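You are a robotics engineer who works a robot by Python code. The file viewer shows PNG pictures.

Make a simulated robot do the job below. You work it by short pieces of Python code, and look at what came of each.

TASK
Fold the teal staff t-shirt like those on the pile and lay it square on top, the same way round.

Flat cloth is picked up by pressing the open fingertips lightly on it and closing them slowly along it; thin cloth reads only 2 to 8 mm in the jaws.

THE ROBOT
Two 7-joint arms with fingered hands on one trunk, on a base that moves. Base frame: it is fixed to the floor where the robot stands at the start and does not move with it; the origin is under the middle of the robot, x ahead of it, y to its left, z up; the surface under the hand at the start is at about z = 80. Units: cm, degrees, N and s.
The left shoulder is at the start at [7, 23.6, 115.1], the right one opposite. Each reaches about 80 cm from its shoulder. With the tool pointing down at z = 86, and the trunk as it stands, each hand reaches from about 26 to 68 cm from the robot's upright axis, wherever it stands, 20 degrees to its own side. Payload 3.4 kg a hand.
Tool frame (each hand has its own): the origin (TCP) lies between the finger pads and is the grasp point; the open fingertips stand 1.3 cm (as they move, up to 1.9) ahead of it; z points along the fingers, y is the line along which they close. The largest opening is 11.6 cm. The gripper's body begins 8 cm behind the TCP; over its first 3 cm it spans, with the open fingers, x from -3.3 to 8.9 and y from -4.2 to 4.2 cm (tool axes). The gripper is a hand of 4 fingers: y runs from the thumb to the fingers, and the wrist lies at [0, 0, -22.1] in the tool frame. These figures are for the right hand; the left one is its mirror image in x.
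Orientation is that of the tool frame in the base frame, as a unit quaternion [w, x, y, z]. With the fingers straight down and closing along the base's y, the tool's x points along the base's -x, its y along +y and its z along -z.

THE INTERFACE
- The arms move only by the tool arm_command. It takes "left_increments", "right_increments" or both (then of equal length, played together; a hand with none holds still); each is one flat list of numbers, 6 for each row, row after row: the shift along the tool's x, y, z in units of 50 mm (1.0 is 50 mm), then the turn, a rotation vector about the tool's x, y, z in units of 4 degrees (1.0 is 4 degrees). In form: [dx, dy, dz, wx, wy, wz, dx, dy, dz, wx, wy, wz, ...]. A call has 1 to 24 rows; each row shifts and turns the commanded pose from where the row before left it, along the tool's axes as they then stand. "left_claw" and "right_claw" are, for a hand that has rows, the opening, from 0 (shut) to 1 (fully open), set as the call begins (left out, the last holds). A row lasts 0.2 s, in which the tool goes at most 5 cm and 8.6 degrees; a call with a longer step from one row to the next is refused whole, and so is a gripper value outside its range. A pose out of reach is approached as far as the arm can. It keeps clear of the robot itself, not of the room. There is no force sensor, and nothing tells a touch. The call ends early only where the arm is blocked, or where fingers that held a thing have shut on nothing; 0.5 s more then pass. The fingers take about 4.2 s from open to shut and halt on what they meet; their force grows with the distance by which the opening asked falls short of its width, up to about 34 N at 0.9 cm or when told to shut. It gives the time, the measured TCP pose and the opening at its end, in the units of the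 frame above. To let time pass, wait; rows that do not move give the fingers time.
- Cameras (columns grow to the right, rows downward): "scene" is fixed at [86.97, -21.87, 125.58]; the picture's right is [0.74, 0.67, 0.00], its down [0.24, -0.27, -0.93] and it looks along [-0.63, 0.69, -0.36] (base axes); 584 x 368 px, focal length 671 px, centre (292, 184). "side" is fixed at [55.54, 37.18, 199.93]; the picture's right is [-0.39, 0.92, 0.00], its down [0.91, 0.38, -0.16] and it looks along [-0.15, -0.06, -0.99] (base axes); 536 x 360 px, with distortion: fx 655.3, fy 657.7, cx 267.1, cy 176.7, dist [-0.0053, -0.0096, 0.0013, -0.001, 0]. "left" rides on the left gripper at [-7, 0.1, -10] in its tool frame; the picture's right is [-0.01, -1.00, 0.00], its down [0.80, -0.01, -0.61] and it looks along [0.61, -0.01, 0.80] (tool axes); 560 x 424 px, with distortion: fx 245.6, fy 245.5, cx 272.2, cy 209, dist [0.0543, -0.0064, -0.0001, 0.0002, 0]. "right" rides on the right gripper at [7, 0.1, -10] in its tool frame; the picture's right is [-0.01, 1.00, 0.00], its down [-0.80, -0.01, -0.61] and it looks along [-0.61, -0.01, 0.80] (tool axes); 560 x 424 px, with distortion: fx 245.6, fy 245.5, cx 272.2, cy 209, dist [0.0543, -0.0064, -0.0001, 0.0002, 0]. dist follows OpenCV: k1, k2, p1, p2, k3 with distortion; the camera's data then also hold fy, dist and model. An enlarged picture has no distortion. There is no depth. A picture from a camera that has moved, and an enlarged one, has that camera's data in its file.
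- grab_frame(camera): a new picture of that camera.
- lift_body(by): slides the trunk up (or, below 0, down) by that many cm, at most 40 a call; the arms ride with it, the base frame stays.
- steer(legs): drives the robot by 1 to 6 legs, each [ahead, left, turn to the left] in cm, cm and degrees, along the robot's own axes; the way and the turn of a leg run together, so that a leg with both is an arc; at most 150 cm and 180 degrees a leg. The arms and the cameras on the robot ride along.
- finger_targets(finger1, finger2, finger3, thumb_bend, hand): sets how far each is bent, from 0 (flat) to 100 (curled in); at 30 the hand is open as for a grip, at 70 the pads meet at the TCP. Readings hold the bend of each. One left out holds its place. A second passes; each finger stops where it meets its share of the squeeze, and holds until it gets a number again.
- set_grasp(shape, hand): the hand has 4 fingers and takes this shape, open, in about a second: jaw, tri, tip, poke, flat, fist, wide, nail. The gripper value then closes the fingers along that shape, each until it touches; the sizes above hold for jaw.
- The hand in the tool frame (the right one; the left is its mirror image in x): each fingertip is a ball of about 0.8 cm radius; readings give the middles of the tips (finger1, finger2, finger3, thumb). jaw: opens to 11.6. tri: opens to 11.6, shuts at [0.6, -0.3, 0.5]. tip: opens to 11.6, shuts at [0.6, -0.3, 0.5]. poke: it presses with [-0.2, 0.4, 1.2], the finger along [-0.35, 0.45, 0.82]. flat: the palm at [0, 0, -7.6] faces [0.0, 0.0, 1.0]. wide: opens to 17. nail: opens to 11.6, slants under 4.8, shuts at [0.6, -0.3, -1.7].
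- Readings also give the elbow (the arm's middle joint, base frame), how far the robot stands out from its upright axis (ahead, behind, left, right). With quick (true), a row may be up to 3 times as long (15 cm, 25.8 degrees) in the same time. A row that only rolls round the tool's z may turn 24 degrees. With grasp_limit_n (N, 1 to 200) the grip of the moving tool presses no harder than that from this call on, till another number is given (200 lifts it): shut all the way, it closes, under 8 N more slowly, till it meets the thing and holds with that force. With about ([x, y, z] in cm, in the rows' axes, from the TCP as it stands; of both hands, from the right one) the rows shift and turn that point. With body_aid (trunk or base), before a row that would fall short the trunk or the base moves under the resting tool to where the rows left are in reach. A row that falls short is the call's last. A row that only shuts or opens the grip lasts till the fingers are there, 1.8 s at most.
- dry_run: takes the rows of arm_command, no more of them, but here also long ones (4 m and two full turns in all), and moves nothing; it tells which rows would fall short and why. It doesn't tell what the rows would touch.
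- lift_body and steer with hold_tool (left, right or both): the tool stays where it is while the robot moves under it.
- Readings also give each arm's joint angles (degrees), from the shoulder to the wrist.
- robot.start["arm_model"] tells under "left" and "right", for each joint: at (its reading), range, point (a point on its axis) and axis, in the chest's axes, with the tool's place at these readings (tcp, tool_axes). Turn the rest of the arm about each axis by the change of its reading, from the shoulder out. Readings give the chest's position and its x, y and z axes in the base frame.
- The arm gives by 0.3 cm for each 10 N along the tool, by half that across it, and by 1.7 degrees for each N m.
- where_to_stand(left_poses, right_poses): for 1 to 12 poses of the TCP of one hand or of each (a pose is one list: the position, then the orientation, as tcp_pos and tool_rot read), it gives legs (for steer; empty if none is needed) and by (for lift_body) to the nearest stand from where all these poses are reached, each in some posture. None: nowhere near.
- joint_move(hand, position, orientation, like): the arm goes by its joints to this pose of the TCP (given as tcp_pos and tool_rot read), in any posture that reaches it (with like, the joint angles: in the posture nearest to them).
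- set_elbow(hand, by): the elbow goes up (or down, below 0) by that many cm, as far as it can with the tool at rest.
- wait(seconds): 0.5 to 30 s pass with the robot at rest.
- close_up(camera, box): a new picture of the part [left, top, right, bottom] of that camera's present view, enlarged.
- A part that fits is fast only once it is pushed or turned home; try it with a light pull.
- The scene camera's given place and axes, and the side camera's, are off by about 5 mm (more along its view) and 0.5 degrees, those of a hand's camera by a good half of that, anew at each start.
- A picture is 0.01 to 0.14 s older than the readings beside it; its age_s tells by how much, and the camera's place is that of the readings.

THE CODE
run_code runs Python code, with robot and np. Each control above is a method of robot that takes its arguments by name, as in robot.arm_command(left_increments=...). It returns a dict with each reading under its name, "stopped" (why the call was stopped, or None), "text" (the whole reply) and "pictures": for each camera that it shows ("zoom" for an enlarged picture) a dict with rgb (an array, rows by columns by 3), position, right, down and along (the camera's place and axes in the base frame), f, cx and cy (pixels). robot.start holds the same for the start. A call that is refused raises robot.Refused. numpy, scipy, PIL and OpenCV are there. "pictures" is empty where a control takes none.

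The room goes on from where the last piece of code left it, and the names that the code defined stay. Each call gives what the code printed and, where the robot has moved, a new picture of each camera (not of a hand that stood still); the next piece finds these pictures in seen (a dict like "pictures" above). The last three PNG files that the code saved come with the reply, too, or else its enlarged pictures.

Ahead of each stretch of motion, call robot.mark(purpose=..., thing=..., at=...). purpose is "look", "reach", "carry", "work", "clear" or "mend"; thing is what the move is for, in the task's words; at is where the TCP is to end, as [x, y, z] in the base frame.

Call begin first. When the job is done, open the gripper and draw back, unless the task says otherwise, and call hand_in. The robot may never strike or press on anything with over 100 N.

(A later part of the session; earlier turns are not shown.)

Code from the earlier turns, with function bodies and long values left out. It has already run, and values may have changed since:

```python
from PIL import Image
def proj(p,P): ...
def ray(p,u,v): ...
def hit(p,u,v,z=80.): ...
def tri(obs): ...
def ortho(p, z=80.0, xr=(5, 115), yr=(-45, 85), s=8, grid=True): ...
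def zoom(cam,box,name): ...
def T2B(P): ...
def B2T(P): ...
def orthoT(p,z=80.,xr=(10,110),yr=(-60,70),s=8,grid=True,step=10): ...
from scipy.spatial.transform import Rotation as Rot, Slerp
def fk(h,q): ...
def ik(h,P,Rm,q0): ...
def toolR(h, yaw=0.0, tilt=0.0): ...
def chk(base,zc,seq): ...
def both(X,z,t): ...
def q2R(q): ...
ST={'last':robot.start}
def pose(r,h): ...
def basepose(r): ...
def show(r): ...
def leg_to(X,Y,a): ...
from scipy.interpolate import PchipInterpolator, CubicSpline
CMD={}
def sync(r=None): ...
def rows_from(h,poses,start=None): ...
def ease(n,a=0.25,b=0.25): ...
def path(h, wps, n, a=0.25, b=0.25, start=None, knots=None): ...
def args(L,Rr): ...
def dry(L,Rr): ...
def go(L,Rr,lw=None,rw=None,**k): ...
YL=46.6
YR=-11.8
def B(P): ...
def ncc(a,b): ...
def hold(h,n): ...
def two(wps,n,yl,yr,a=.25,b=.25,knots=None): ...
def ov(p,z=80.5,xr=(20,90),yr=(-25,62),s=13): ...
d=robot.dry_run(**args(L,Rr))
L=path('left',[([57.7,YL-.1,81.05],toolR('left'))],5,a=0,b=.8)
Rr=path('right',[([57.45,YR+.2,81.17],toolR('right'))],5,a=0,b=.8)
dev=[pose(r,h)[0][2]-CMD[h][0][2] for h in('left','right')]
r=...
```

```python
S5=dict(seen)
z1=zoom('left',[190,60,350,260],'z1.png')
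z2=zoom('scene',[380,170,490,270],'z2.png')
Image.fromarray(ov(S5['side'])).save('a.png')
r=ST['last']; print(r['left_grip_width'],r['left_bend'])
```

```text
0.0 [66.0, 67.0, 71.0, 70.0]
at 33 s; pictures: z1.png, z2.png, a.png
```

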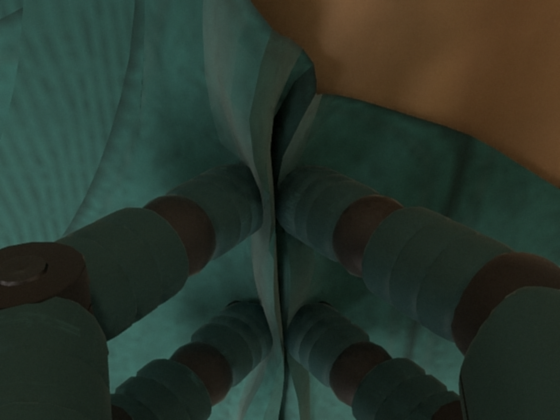

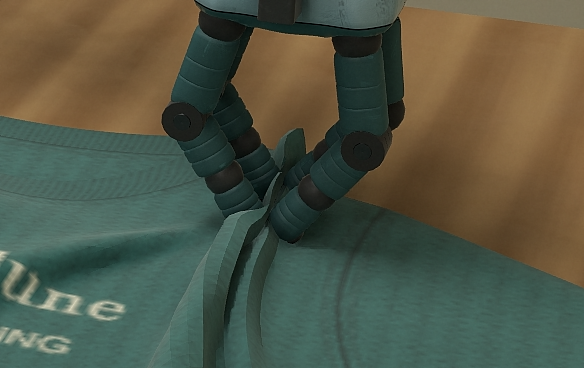

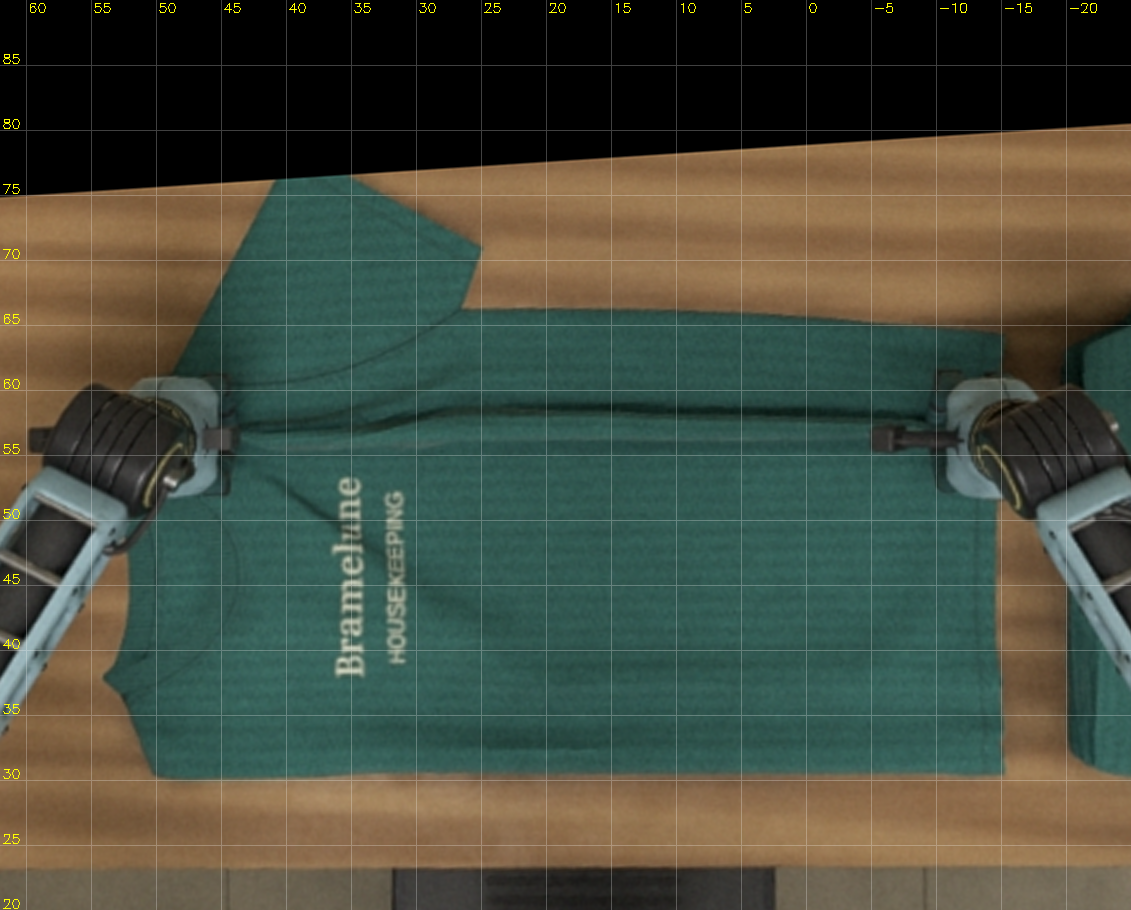

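```python
L,Rr=two([(56.2,87,-2),(52,94.7,-5),(46,101,-8),(39,104.7,-11),(33.3,105,-13)],19,YL+.1,YR)
d=robot.dry_run(**args(L,Rr)); print(d['text'][:400])
if 'every row is in reach' in d['text']:
    robot.mark(purpose='work',thing='teal staff t-shirt',at=B([33.3,YR,105]))
    r=go(L,Rr)
```

```text
every row is in reach
left fingertips at the last pose, as now bent (base frame): [[14.3, 56.1, 105.0], [15.7, 52.6, 104.9], [17.2, 53.1, 104.6], [15.8, 56.7, 104.7]]
right fingertips at the last pose, as now bent (base frame): [[35.2, 1.5, 104.3], [36.1, -2.2, 104.6], [34.6, -2.7, 105.0], [33.8, 0.9, 104.8]]
t 37.2 stopped None base [ 2.2  17.92 -0.2 ] chest z 123.28
left [ 33.14  46.5  105.16] z [-0.22 -0.   -0.98] y [-0.98 -0.    0.22] w 0.0 q [101.  82. -94. 131. -74. 102.  51.]
right [ 33.11 -11.87 105.  ] z [-0.22  0.   -0.98] y [ 0.98  0.   -0.22] w 0.32 q [  96.   82.  -90.  131.  105. -102.   50.]
  meas-cmd [array([-0.16, -0.2 ,  0.16]), array([-0.19, -0.07,  0.  ])]
at 37 s; pictures: scene, right, left, side
```

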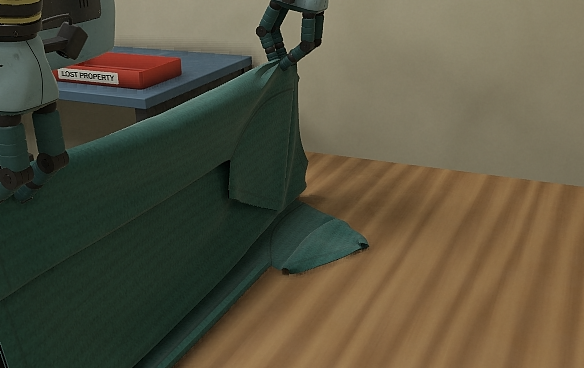

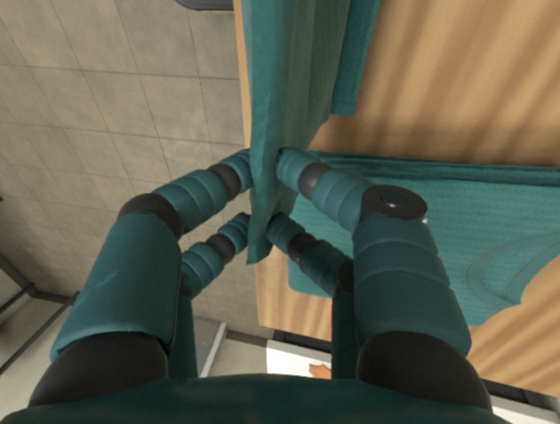

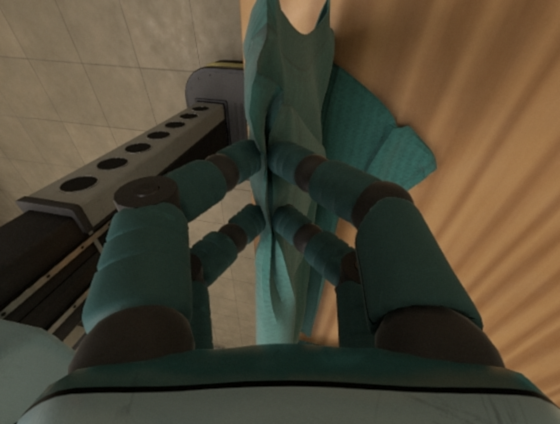

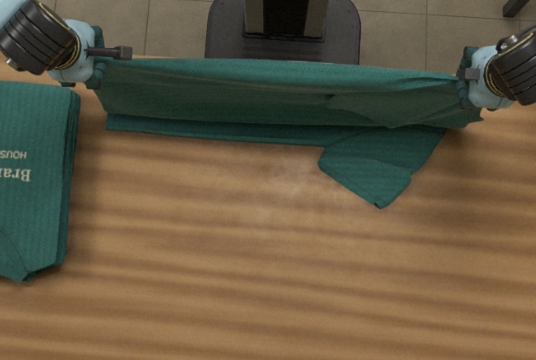

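```python
S6=dict(seen)
z1=zoom('scene',[190,130,400,290],'z1.png')
z2=zoom('side',[290,60,500,220],'z2.png')
Image.fromarray(ov(S6['side'])).save('a.png')
```

```text
at 38 s; pictures: z1.png, z2.png, a.png
```

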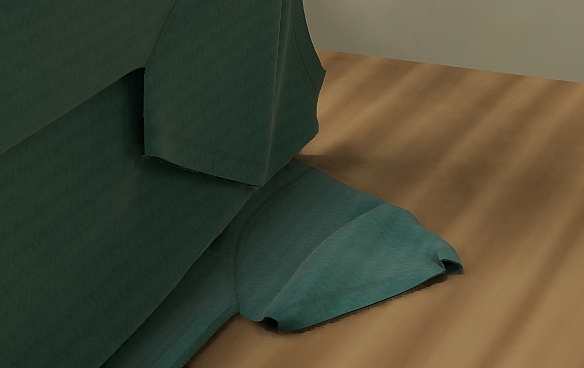

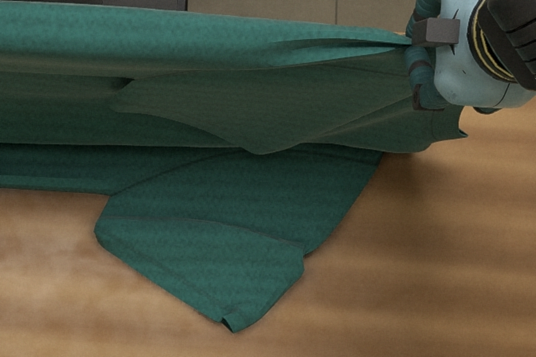

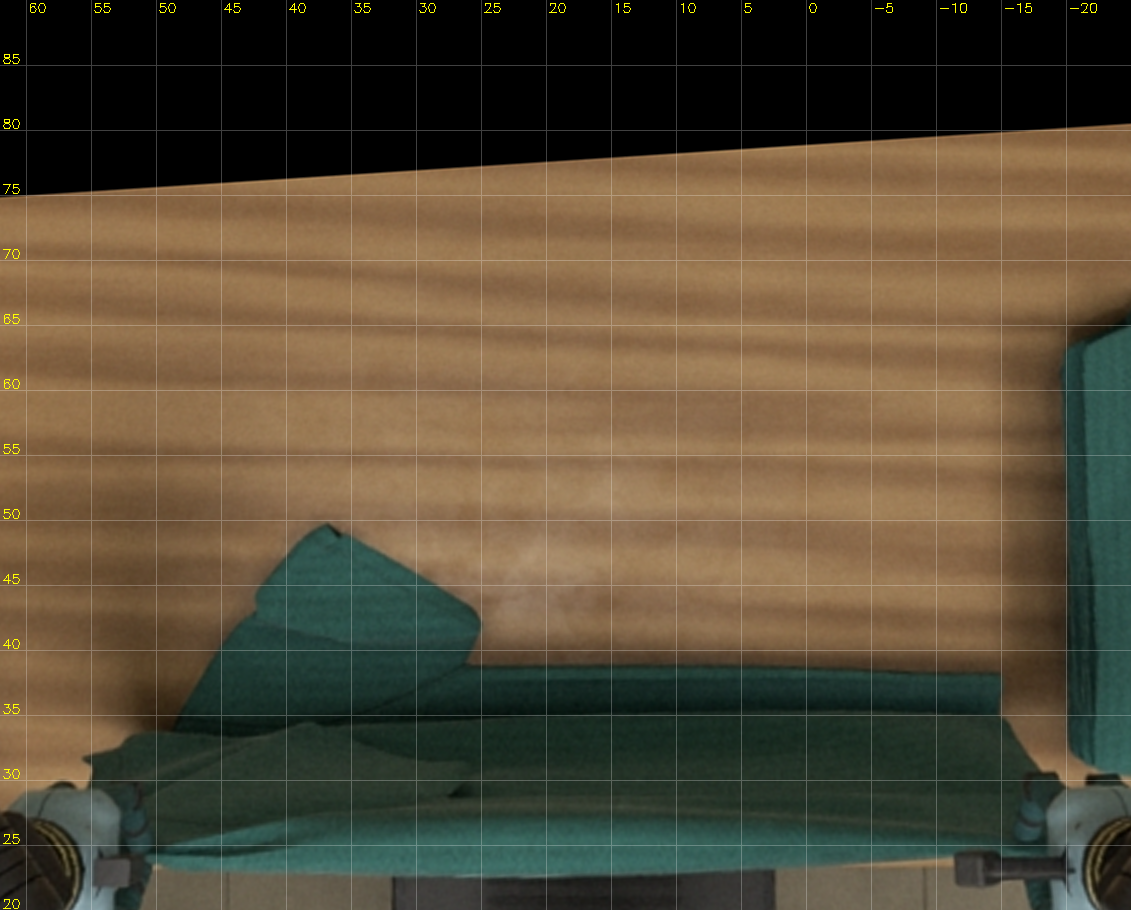

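```python
for nm,a,b in [('far sleeve tip',(262,186),(262,154)),('far cuff',(145,155),(112,106)),('near tip',(461,268),(235,332)),('far pit',(145,68),(133,79))]:
    X,e=tri([(z1,*a),(z2,*b)]); print(nm,B2T(X),e)
```

```text
far sleeve tip [35.85 38.08 84.49] [0.21028110317294255, 0.21028110317292933]
far cuff [34.33 25.21 91.27] [0.00824681700834285, 0.00824681700834779]
near tip [50.18 36.91 81.7 ] [0.29301429525263534, 0.29301429525263273]
far pit [33.74 26.33 96.29] [0.14860357719261602, 0.1486035771926038]
at 38 s; pictures: none, as the robot has not moved
```

```python
W=[(34.5,102,-13),(38,98.6,-13),(44,93,-13),(49,88.2,-13),(53,84.8,-13),(55.7,82.8,-13)]
L=path('left',[([x+.1*i/5,YL+.1,z],toolR('left',0,t)) for i,(x,z,t) in enumerate(W)],20,.2,.25)
Rr=path('right',[([x-.1*i/5,YR,z],toolR('right',0,t)) for i,(x,z,t) in enumerate(W)],20,.2,.25)
d=robot.dry_run(**args(L,Rr)); print(d['text'][:400])
if 'every row is in reach' in d['text']:
    robot.mark(purpose='work',thing='teal staff t-shirt',at=B([55.6,YR,82.8]))
    r=go(L,Rr)
    p=robot.grab_frame(camera='side')['pictures']['side']; Image.fromarray(ov(p,81.3)).save('a.png')
```

```text
every row is in reach
left fingertips at the last pose, as now bent (base frame): [[35.7, 63.5, 82.8], [37.0, 59.9, 82.8], [38.5, 60.5, 82.4], [37.2, 64.0, 82.6]]
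right fingertips at the last pose, as now bent (base frame): [[56.4, 8.8, 82.3], [57.3, 5.1, 82.5], [55.6, 4.5, 82.9], [54.9, 8.2, 82.5]]
t 42.6 stopped None base [ 2.2  17.92 -0.2 ] chest z 123.11
left [55.7  46.59 82.98] z [-0.22 -0.   -0.97] y [-0.97 -0.    0.22] w 0.0 q [  77.   33. -105.   52.  -80.   78.   19.]
right [ 55.47 -11.88  82.9 ] z [-0.22  0.   -0.97] y [ 0.97 -0.   -0.22] w 0.32 q [  75.   32. -101.   51.   97.  -79.   18.]
  meas-cmd [array([-0.1 , -0.11,  0.18]), array([-0.13, -0.08,  0.1 ])]
at 43 s; pictures: scene, right, left, side, a.png
```

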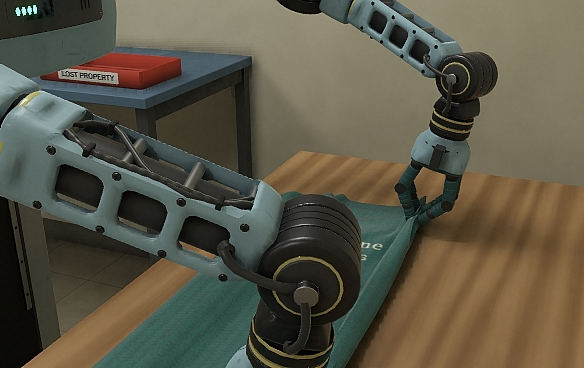

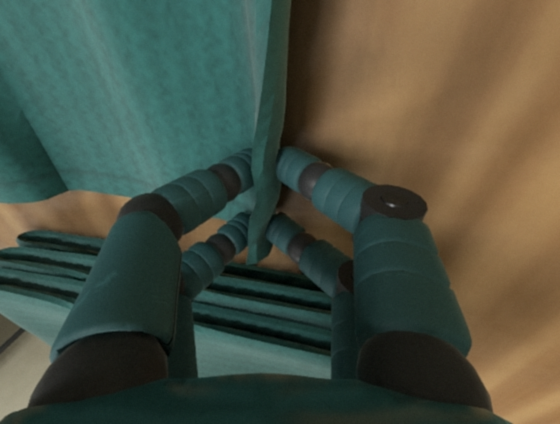

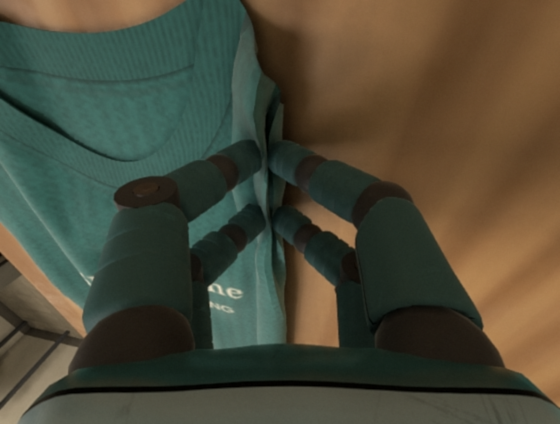

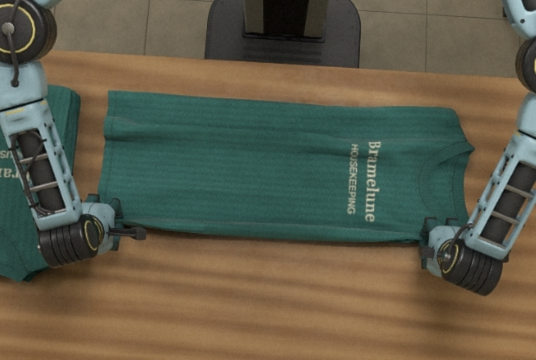

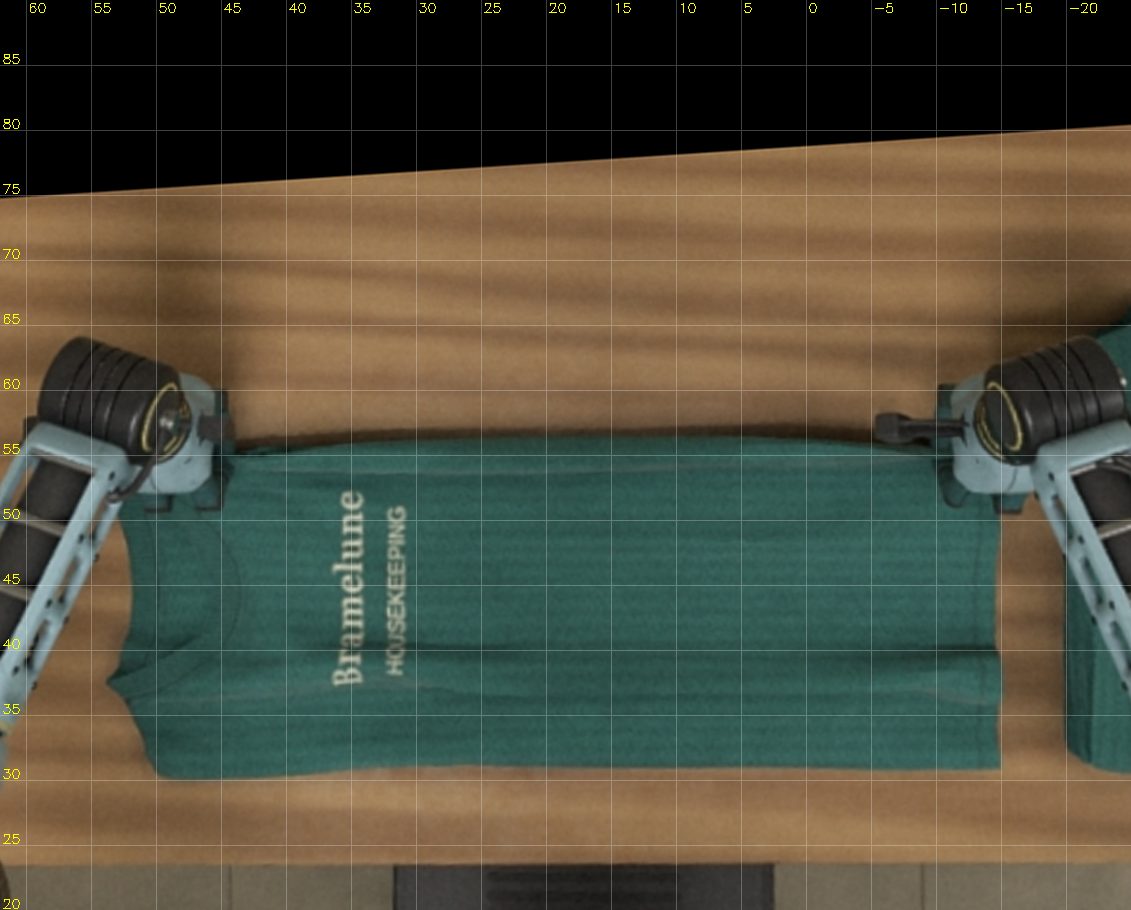

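```python
L=path('left',[([56.9,YL+.1,82.6],toolR('left',0,-13))],4,.3,.3)
Rr=path('right',[([56.8,YR,82.6],toolR('right',0,-13))],4,.3,.3)
d=robot.dry_run(**args(L,Rr)); print(d['text'][:200])
if 'every row is in reach' in d['text']:
    r=go(L,Rr)
    p=robot.grab_frame(camera='side')['pictures']['side']; Image.fromarray(ov(p,81.3)).save('a.png')
YM=18.5
def approach3(xl,xr,n=20):
    L=path('left',[([57.2,YL,87.5],toolR('left',3,-6)),([50,40,92],toolR('left',30)),([37,23,90.5],toolR('left',82)),([xl,YM,85.5],toolR('left',90))],n,.15,.2)
    Rr=path('right',[([57.1,YR,87.5],toolR('right',3,-6)),([56,-4,92],toolR('right',30)),([54,14,90.5],toolR('right',82)),([xr,YM,85.5],toolR('right',90))],n,.15,.2)
    return hold('left',4)+L,hold('right',4)+Rr
L,Rr=approach3(35.6,54); d=dry(L,Rr)
```

```text
every row is in reach
left fingertips at the last pose, as now bent (base frame): [[36.6, 63.8, 82.7], [38.0, 60.3, 82.6], [39.6, 60.8, 82.2], [38.2, 64.3, 82.4]]
right fingertips at the last pose, as
t 45.0 stopped None base [ 2.2  17.92 -0.2 ] chest z 123.11
left [56.76 46.6  82.84] z [-0.22 -0.   -0.98] y [-0.98 -0.    0.22] w 0.0 q [  76.   30. -105.   46.  -80.   78.   16.]
right [ 56.69 -11.85  82.62] z [-0.22  0.   -0.97] y [ 0.97 -0.   -0.22] w 0.32 q [  74.   28. -100.   44.   97.  -80.   15.]
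  meas-cmd [array([-0.14, -0.1 ,  0.24]), array([-0.11, -0.05,  0.02])]
left_increments max step 3.25 6.84
right_increments max step 2.8499999999999996 7.2
every row is in reach
left fingertips at the last pose, as now bent (base frame): [[26.2, 27.0, 85.1], [29.8, 28.4, 85.1], [29.2, 30.0, 85.1], [25.7, 28.6, 85.2]]
right fingertips at the last pose, as now bent (base frame): [[42.9, 35.1, 85.3], [46.6, 36.0, 85.4], [47.2, 34.3, 85.4], [43.5, 33.6, 85.1]]
at 45 s; pictures: scene, right, left, side, a.png
```

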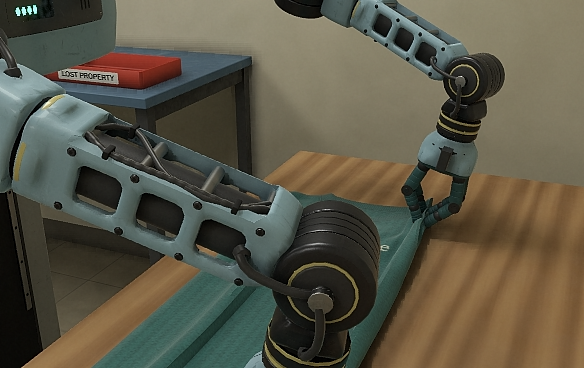

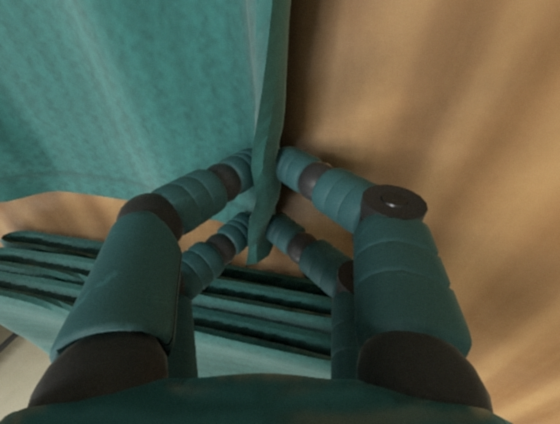

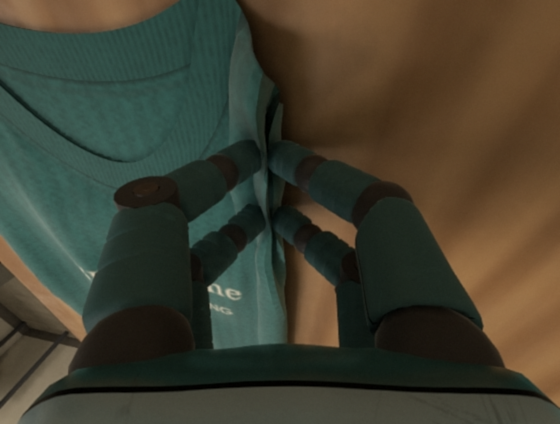

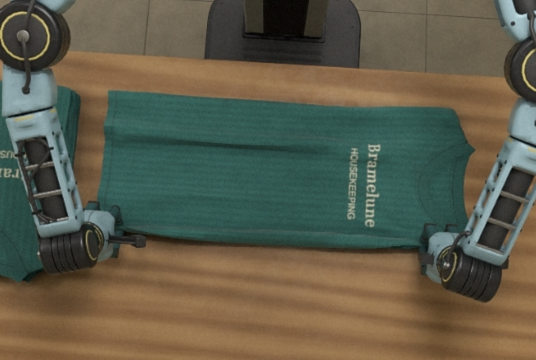

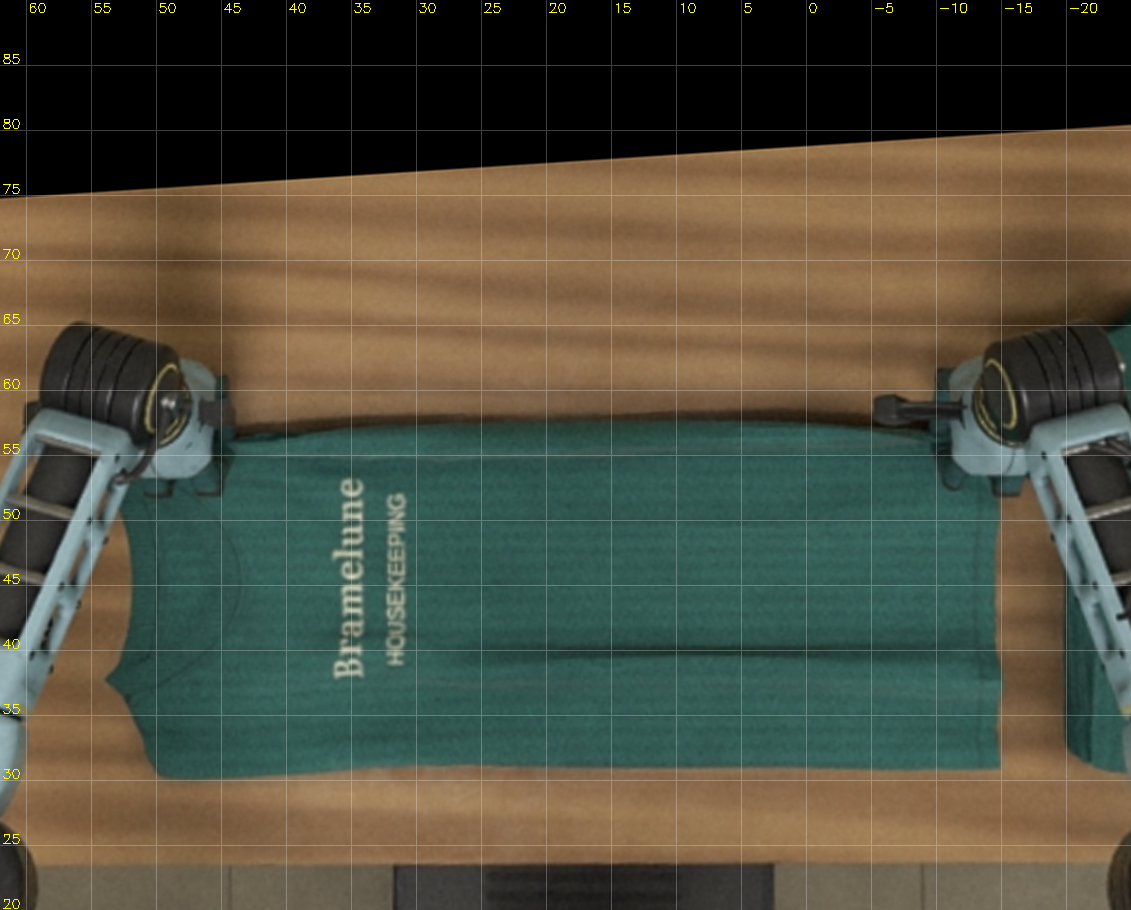

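```python
XL3,XR3=35.4,54.0
def pair(c,yaw,tilt,half=(XR3-XL3)/2):
    d=Rot.from_euler('z',yaw,degrees=True).apply([0,half,0]); c=np.asarray(c,float)
    return (c+d,toolR('left',yaw,tilt)),(c-d,toolR('right',yaw,tilt))
L,Rr=approach3(XL3,XR3)
L=[L[i] for i in (7,11,15,19,23)]; Rr=[Rr[i] for i in (7,11,15,19,23)]
XC=(XL3+XR3)/2
for c,yaw,tilt in [([XC,YM,81.4],90,0),([XC,YM,92],90,0),([XC,YM,102],90,0),([XC,YM,110],90,0),([XC,YM,116],88,3),([47,YM,121],70,12),([53,YM,124],45,22),([60,YM,124],20,28),([66,YM,124],0,30),([60,YM,114],0,30),([50,YM,104],0,28),([40,YM,94],0,24),([34,YM,89.5],0,20)]:
    a,b=pair(c,yaw,tilt); L.append(a); Rr.append(b)
print(robot.dry_run(**args(L,Rr))['text'])
```

```text
left hand would fall short: row 8, 9, 10, 11 (row 8: joint 6, 7 at its end (1 is at the shoulder); short by 8.1 cm and 0.0 degrees; another posture of the arm reaches the last pose; with body_aid the robot looks for a place from which the rows are in reach)
left fingertips at the last pose, as now bent (base frame): [[21.3, 38.6, 88.7], [22.8, 35.1, 88.8], [24.3, 35.6, 89.4], [22.8, 39.1, 89.4]]
right fingertips at the last pose, as now bent (base frame): [[29.4, 21.7, 89.5], [30.2, 18.0, 89.5], [28.6, 17.5, 88.8], [28.0, 21.2, 88.9]]
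at 45 s; pictures: scene, side
```

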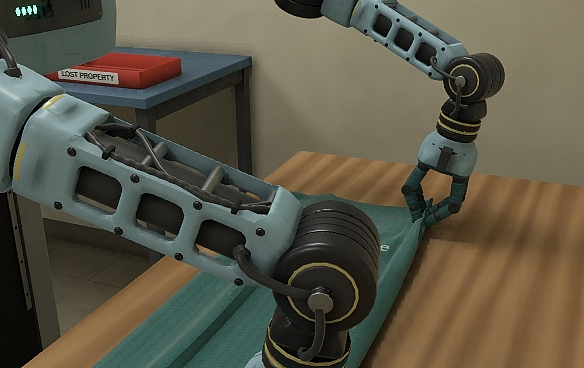

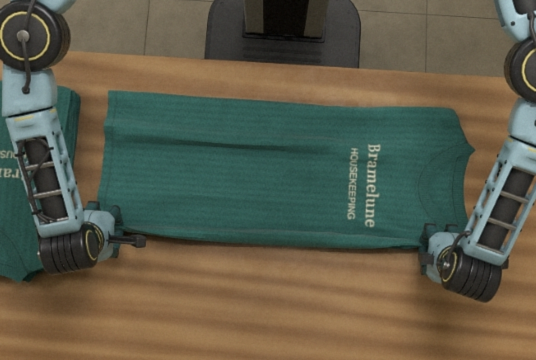

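```python
L,Rr=approach3(XL3,XR3)
L=[L[i] for i in (7,11,15,19,23)]; Rr=[Rr[i] for i in (7,11,15,19,23)]
for i,(c,yaw,tilt) in enumerate([([XC,YM,100.4],90,0),([XC,YM,108],90,0),([XC,YM,113],89,0),([XC+.5,YM,117],84,1),([47,YM,121],70,6),([53,YM,124],45,14),([60,YM,124],20,20),([66,YM,124],0,25),([60,YM,114],0,25),([50,YM,104],0,25),([40,YM,94],0,25),([34,YM,89.5],0,25)]):
    a,b=pair(np.array(c)-[0,0,19],yaw,tilt); L.append(a); Rr.append(b)
print(robot.dry_run(**args(L,Rr))['text'])
```

```text
every row is in reach
left fingertips at the last pose, as now bent (base frame): [[21.5, 38.7, 69.6], [22.9, 35.1, 69.7], [24.3, 35.6, 70.4], [22.9, 39.2, 70.4]]
right fingertips at the last pose, as now bent (base frame): [[29.4, 21.8, 70.6], [30.2, 18.1, 70.5], [28.7, 17.6, 69.7], [28.1, 21.3, 69.8]]
at 45 s; pictures: scene, side
```

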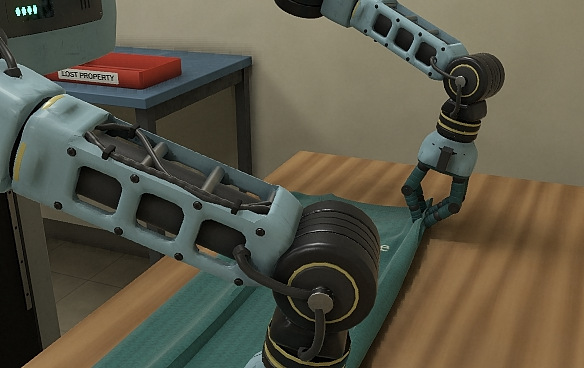

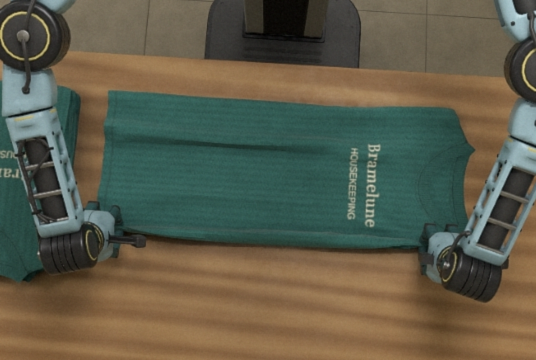

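```python
L,Rr=approach3(XL3,XR3)
robot.mark(purpose='reach',thing='teal staff t-shirt',at=B([XR3,YM,85.5]))
r=go(L,Rr,6.0,6.0)
p=robot.grab_frame(camera='side')['pictures']['side']; Image.fromarray(ov(p,81.3)).save('a.png')
```

```text
t 51.0 stopped None base [ 2.2  17.92 -0.2 ] chest z 123.11
left [35.18 18.45 85.67] z [ 0.  0. -1.] y [-0. -1. -0.] w 6.04 q [  45.   21.  -76.  111. -132.  100.  172.]
right [53.77 18.48 85.67] z [ 0.  0. -1.] y [0. 1. 0.] w 6.02 q [  79.    3. -103.   60.   86.  -73.  -31.]
  meas-cmd [array([-0.22, -0.05,  0.17]), array([-0.23, -0.02,  0.17])]
at 51 s; pictures: scene, right, left, side, a.png
```

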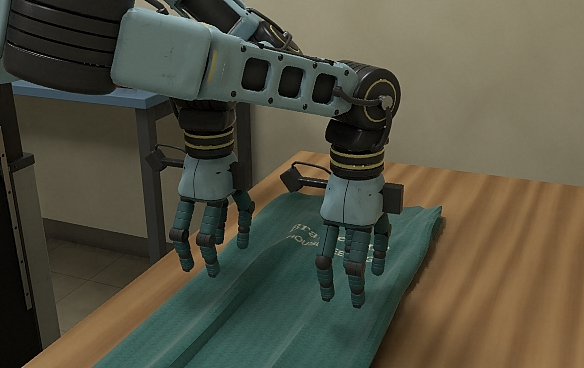

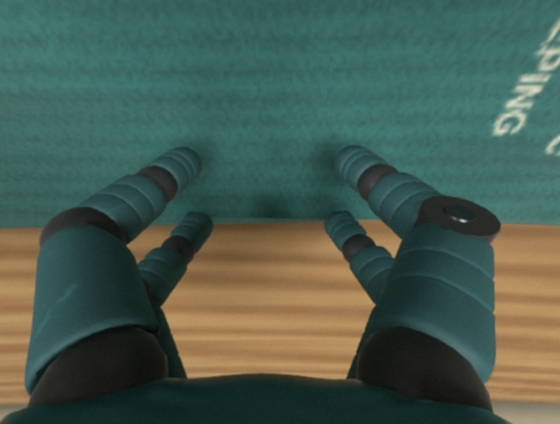

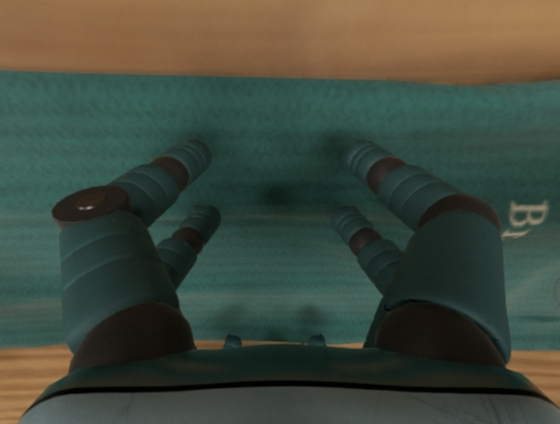

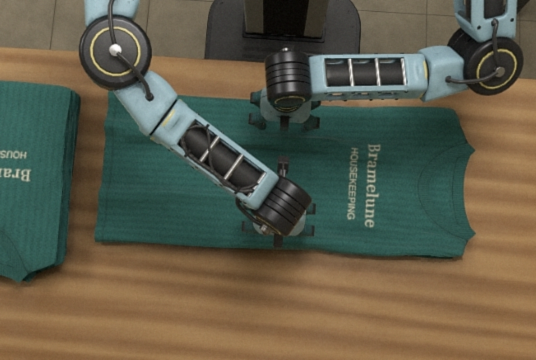

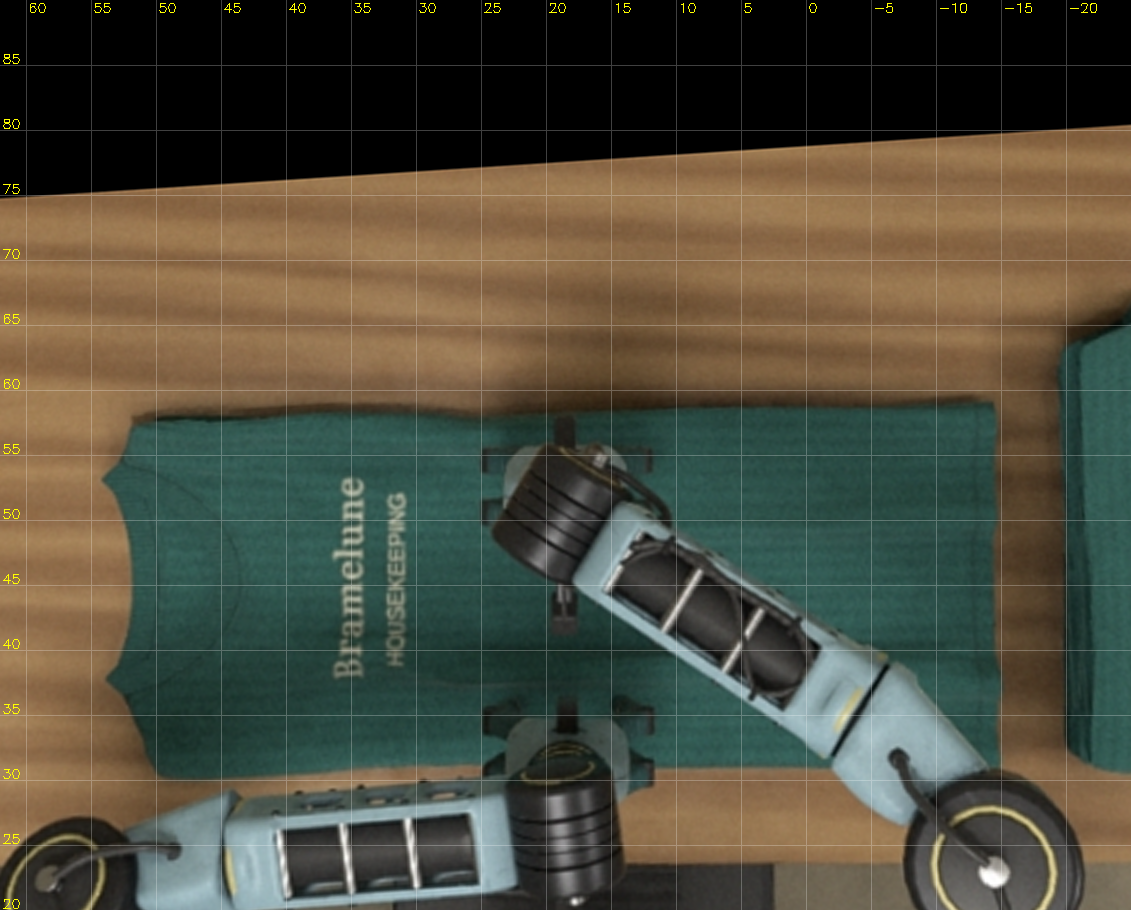

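```python
L=path('left',[([XL3,YM+.1,81.2],toolR('left',90))],6,a=.1,b=.8)
Rr=path('right',[([XR3+.1,YM+.1,81.2],toolR('right',90))],6,a=.1,b=.8)
d=robot.dry_run(**args(L,Rr)); print(d['text'][:200])
if 'every row is in reach' in d['text']:
    robot.mark(purpose='reach',thing='teal staff t-shirt',at=B([XR3,YM,81.7]))
    r=go(L,Rr); print(r['left_fingertips'],r['right_fingertips'])
```

```text
every row is in reach
left fingertips at the last pose, as now bent (base frame): [[26.8, 24.6, 80.8], [30.4, 25.9, 80.8], [27.9, 33.2, 80.9], [24.3, 31.9, 80.8]]
right fingertips at the last pose, as
t 52.5 stopped None base [ 2.2  17.92 -0.2 ] chest z 123.14
left [35.25 18.51 81.68] z [ 0.01 -0.   -1.  ] y [-0. -1.  0.] w 6.04 q [  42.   21.  -79.  106. -135.   94.  170.]
right [53.91 18.57 81.68] z [ 0. -0. -1.] y [ 0.  1. -0.] w 6.02 q [  74.   -1. -104.   52.   84.  -69.  -35.]
  meas-cmd [array([-0.15, -0.09,  0.48]), array([-0.19, -0.03,  0.48])]
[[-1.88, 3.85, 0.5], [1.93, 3.83, 0.52], [1.86, -3.76, 0.39], [-1.85, -3.8, 0.46]] [[1.87, 3.81, 0.53], [-1.89, 3.67, 0.53], [-1.93, -3.88, 0.55], [1.84, -3.85, 0.51]]
at 53 s; pictures: scene, right, left, side
```

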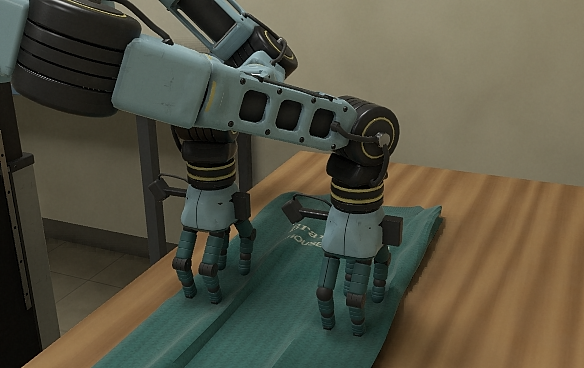

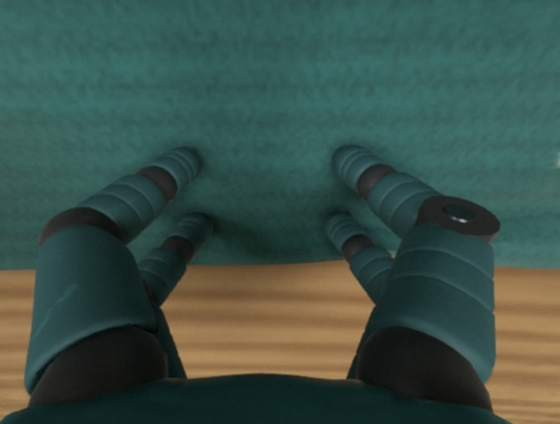

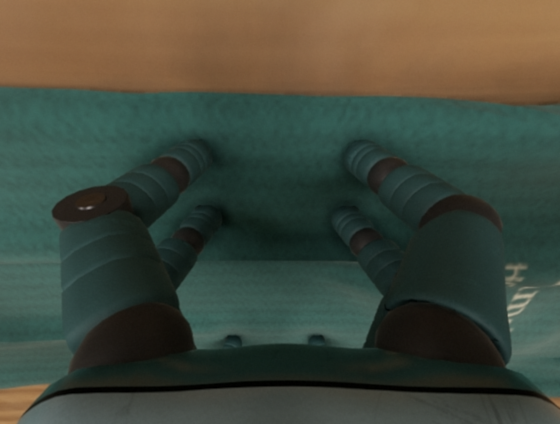

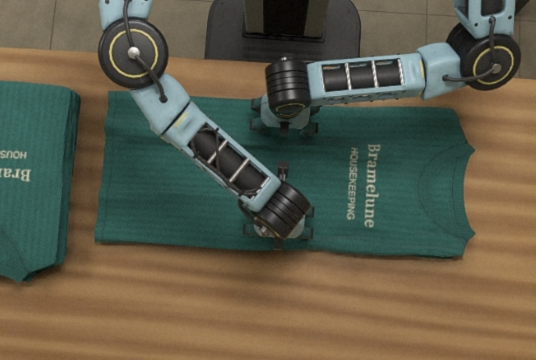

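```python
robot.mark(purpose='work',thing='teal staff t-shirt',at=B([XR3,YM,81.7]))
r=go(hold('left',2),hold('right',2),0,0)
print(r['left_fingertips'],r['right_fingertips'])
z1=zoom('scene',[130,230,430,368],'z1.png')
z2=zoom('left',[150,40,400,260],'z2.png')
```

```text
t 56.1 stopped None base [ 2.2  17.92 -0.2 ] chest z 123.11
left [35.23 18.5  81.53] z [ 0. -0. -1.] y [-0. -1.  0.] w 1.8 q [  42.   21.  -79.  106. -135.   94.  170.]
right [53.91 18.59 81.54] z [ 0.  0. -1.] y [0. 1. 0.] w 2.0 q [  73.   -1. -104.   51.   85.  -69.  -35.]
  meas-cmd [array([-0.17, -0.1 ,  0.33]), array([-0.19, -0.01,  0.34])]
[[-1.85, 1.36, 0.03], [1.94, 1.21, -0.04], [1.94, -0.9, -0.02], [-1.77, -0.63, 0.16]] [[1.93, 0.99, 0.27], [-1.96, 0.92, 0.01], [-1.88, -1.2, 0.03], [1.75, -1.04, 0.2]]
at 56 s; pictures: scene, right, left, side, z1.png, z2.png
```

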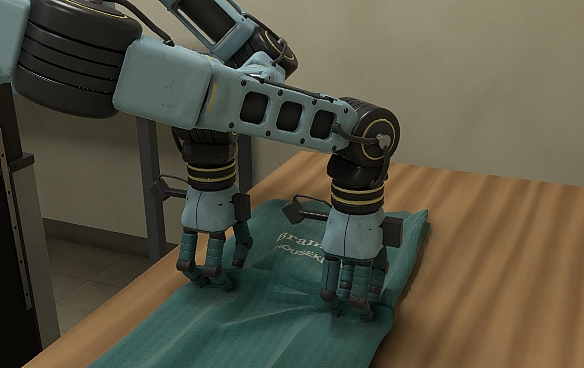

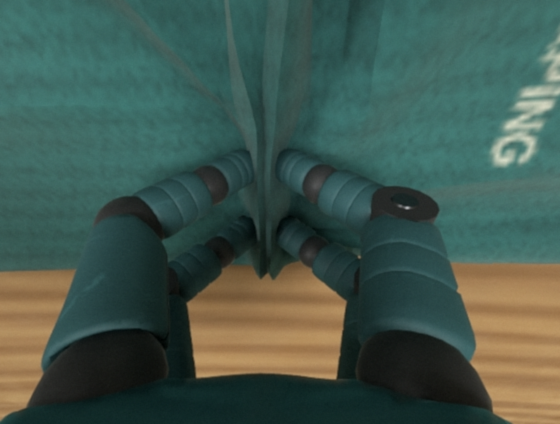

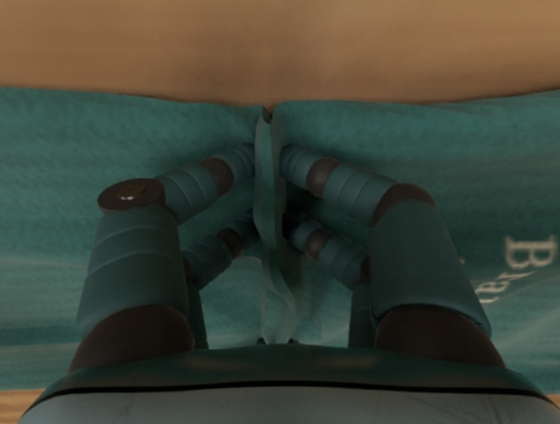

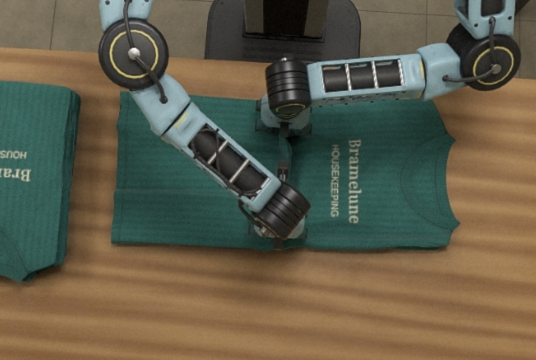

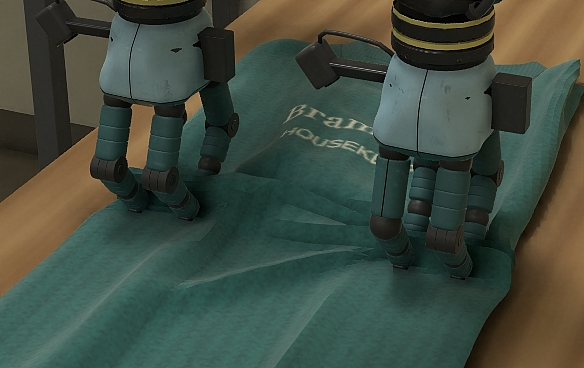

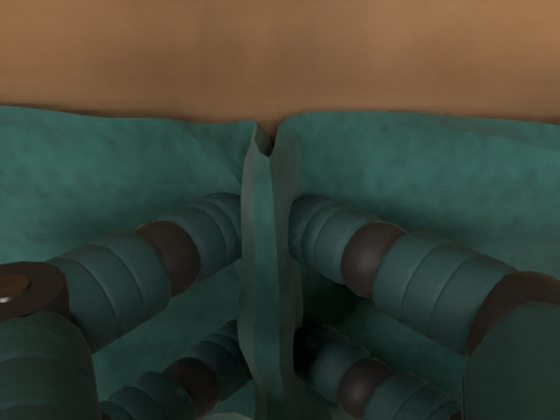

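```python
robot.mark(purpose='carry',thing='teal staff t-shirt',at=B([XR3,YM,100.4]))
z0=ST['last']['chest position'][2]
r=robot.lift_body(by=19); show(r)
print(r['left_fingertips'],r['right_fingertips'])
```

```text
t 59.2 stopped None base [ 2.2  17.92 -0.2 ] chest z 142.04
left [ 35.32  18.56 100.32] z [ 0. -0. -1.] y [-0. -1.  0.] w 1.76 q [  42.   21.  -80.  106. -135.   94.  170.]
right [ 53.92  18.54 100.3 ] z [ 0.  0. -1.] y [0. 1. 0.] w 1.92 q [  74.   -1. -105.   52.   86.  -69.  -34.]
[[-1.85, 1.36, 0.03], [1.85, 1.16, 0.18], [1.94, -0.9, -0.02], [-1.77, -0.63, 0.16]] [[1.93, 0.99, 0.27], [-1.96, 0.92, 0.01], [-1.84, -1.15, 0.02], [1.75, -1.04, 0.2]]
at 59 s; pictures: scene, right, left, side
```

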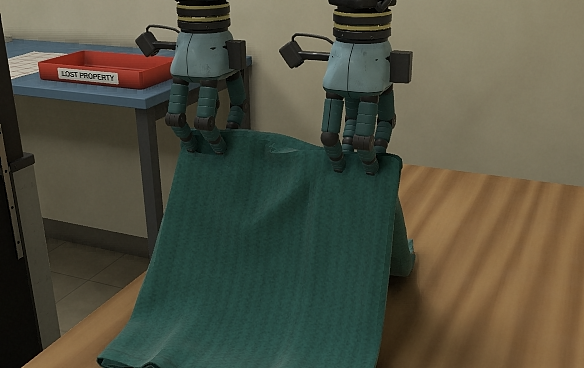

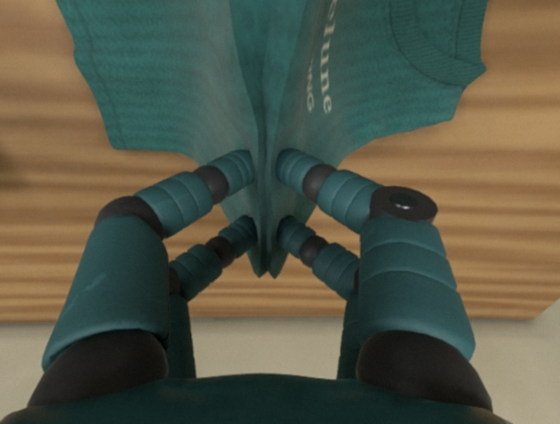

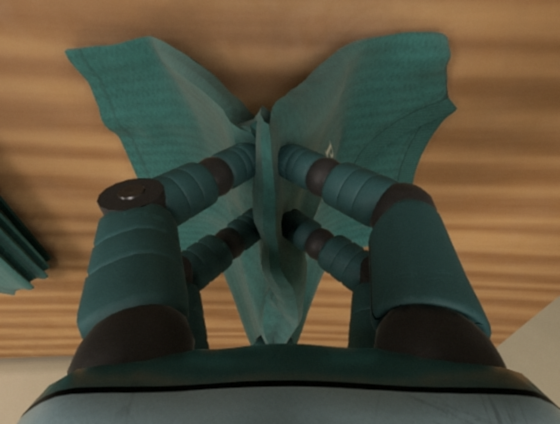

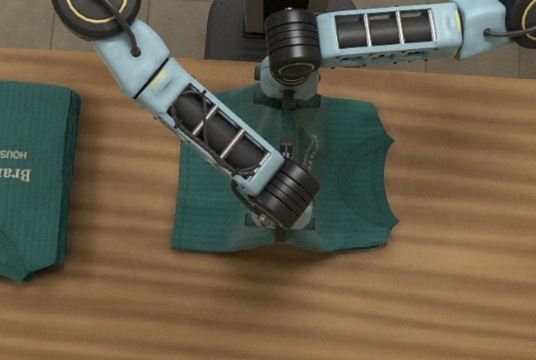

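```python
dz=ST['last']['chest position'][2]-z0
for h in CMD: CMD[h]=(CMD[h][0]+[0,0,dz],CMD[h][1])
HALF=(CMD['right'][0][0]-CMD['left'][0][0])/2; C0=(CMD['right'][0]+CMD['left'][0])/2; print(HALF,C0)
def pairpath(W,knots,n,a=.15,b=.2,half=None):
    f=PchipInterpolator(np.array(knots,float),np.array(W,float)); L=[];Rr=[]
    for s_ in np.clip(ease(n,a,b),0,1):
        v=f(s_); l,r_=pair(v[:3],v[3],v[4],half or HALF); L.append(l); Rr.append(r_)
    return L,Rr
W=[[*C0,90,0],[C0[0],C0[1],108,90,0],[C0[0],C0[1],113,89,0],[C0[0]+.6,C0[1],117,82,1],[48,18.4,120.5,66,6],[53,18.2,122.5,44,13],[59,18,123,20,20],[63,17.9,123,0,25]]
L,Rr=pairpath(W,[0,.15,.27,.39,.53,.69,.85,1],24,.12,.18)
d=dry(L,Rr)
if 'every row is in reach' in d['text']:
    robot.mark(purpose='carry',thing='teal staff t-shirt',at=B(Rr[-1][0]))
    r=go(L,Rr)
```

```text
9.350000000000001 [ 44.75  18.6  100.13]
left_increments max step 3.05 7.8
right_increments max step 2.45 7.8
every row is in reach
left fingertips at the last pose, as now bent (base frame): [[48.8, 47.4, 122.6], [50.3, 43.9, 122.7], [52.0, 44.5, 123.6], [50.6, 47.9, 123.4]]
right fingertips at the last pose, as now bent (base frame): [[57.0, 30.4, 123.5], [58.1, 26.8, 123.6], [56.3, 26.2, 122.8], [55.2, 29.7, 122.6]]
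t 64.9 stopped None base [ 2.2  17.92 -0.2 ] chest z 142.64
left [ 62.84  27.13 123.25] z [ 0.42  0.   -0.91] y [-0.91 -0.   -0.42] w 1.52 q [  90.   29.  -88.   87. -112.   79.   61.]
right [ 62.81   8.43 123.18] z [ 0.43  0.   -0.9 ] y [ 0.9  -0.    0.43] w 1.5 q [ 97.  27. -98.  86.  74. -73.  63.]
  meas-cmd [array([-0.16, -0.12,  0.25]), array([-0.19, -0.12,  0.18])]
at 65 s; pictures: scene, right, left, side
```

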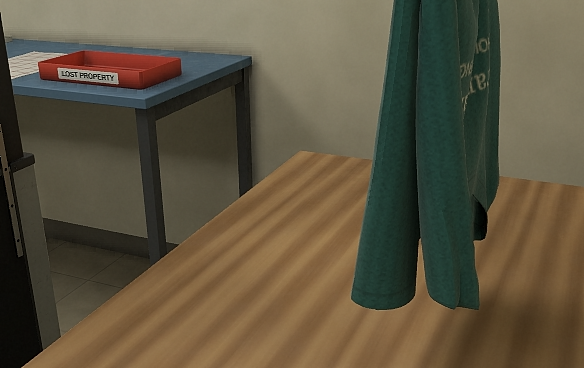

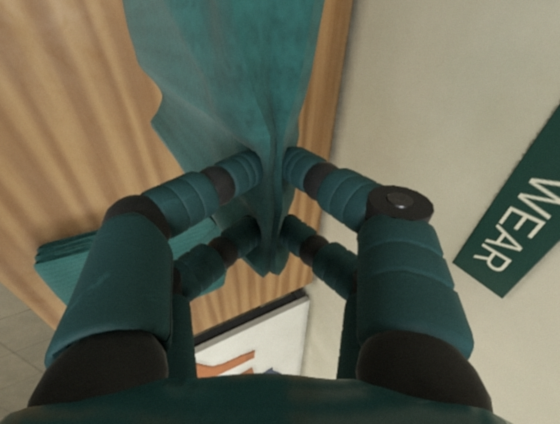

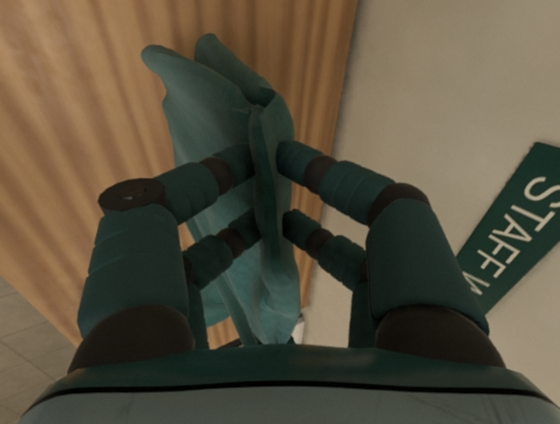

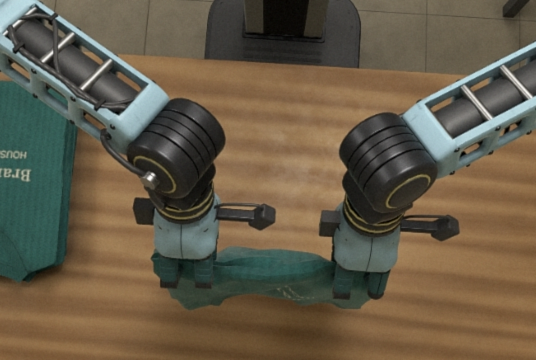

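```python
S7=dict(seen)
z1=zoom('scene',[310,130,560,330],'z1.png')
z2=zoom('side',[140,210,400,340],'z2.png')
z3=zoom('left',[120,10,340,180],'z3.png')
r=ST['last']; print(r['left_fingertips'],r['right_fingertips'])
```

```text
[[-1.89, 1.51, 0.27], [1.95, 1.05, -0.06], [1.94, -0.9, -0.02], [-2.01, -0.47, 0.04]] [[1.9, 1.16, 0.36], [-1.87, 1.03, 0.13], [-1.82, -0.99, 0.04], [1.82, -0.78, 0.16]]
at 68 s; pictures: z1.png, z2.png, z3.png
```

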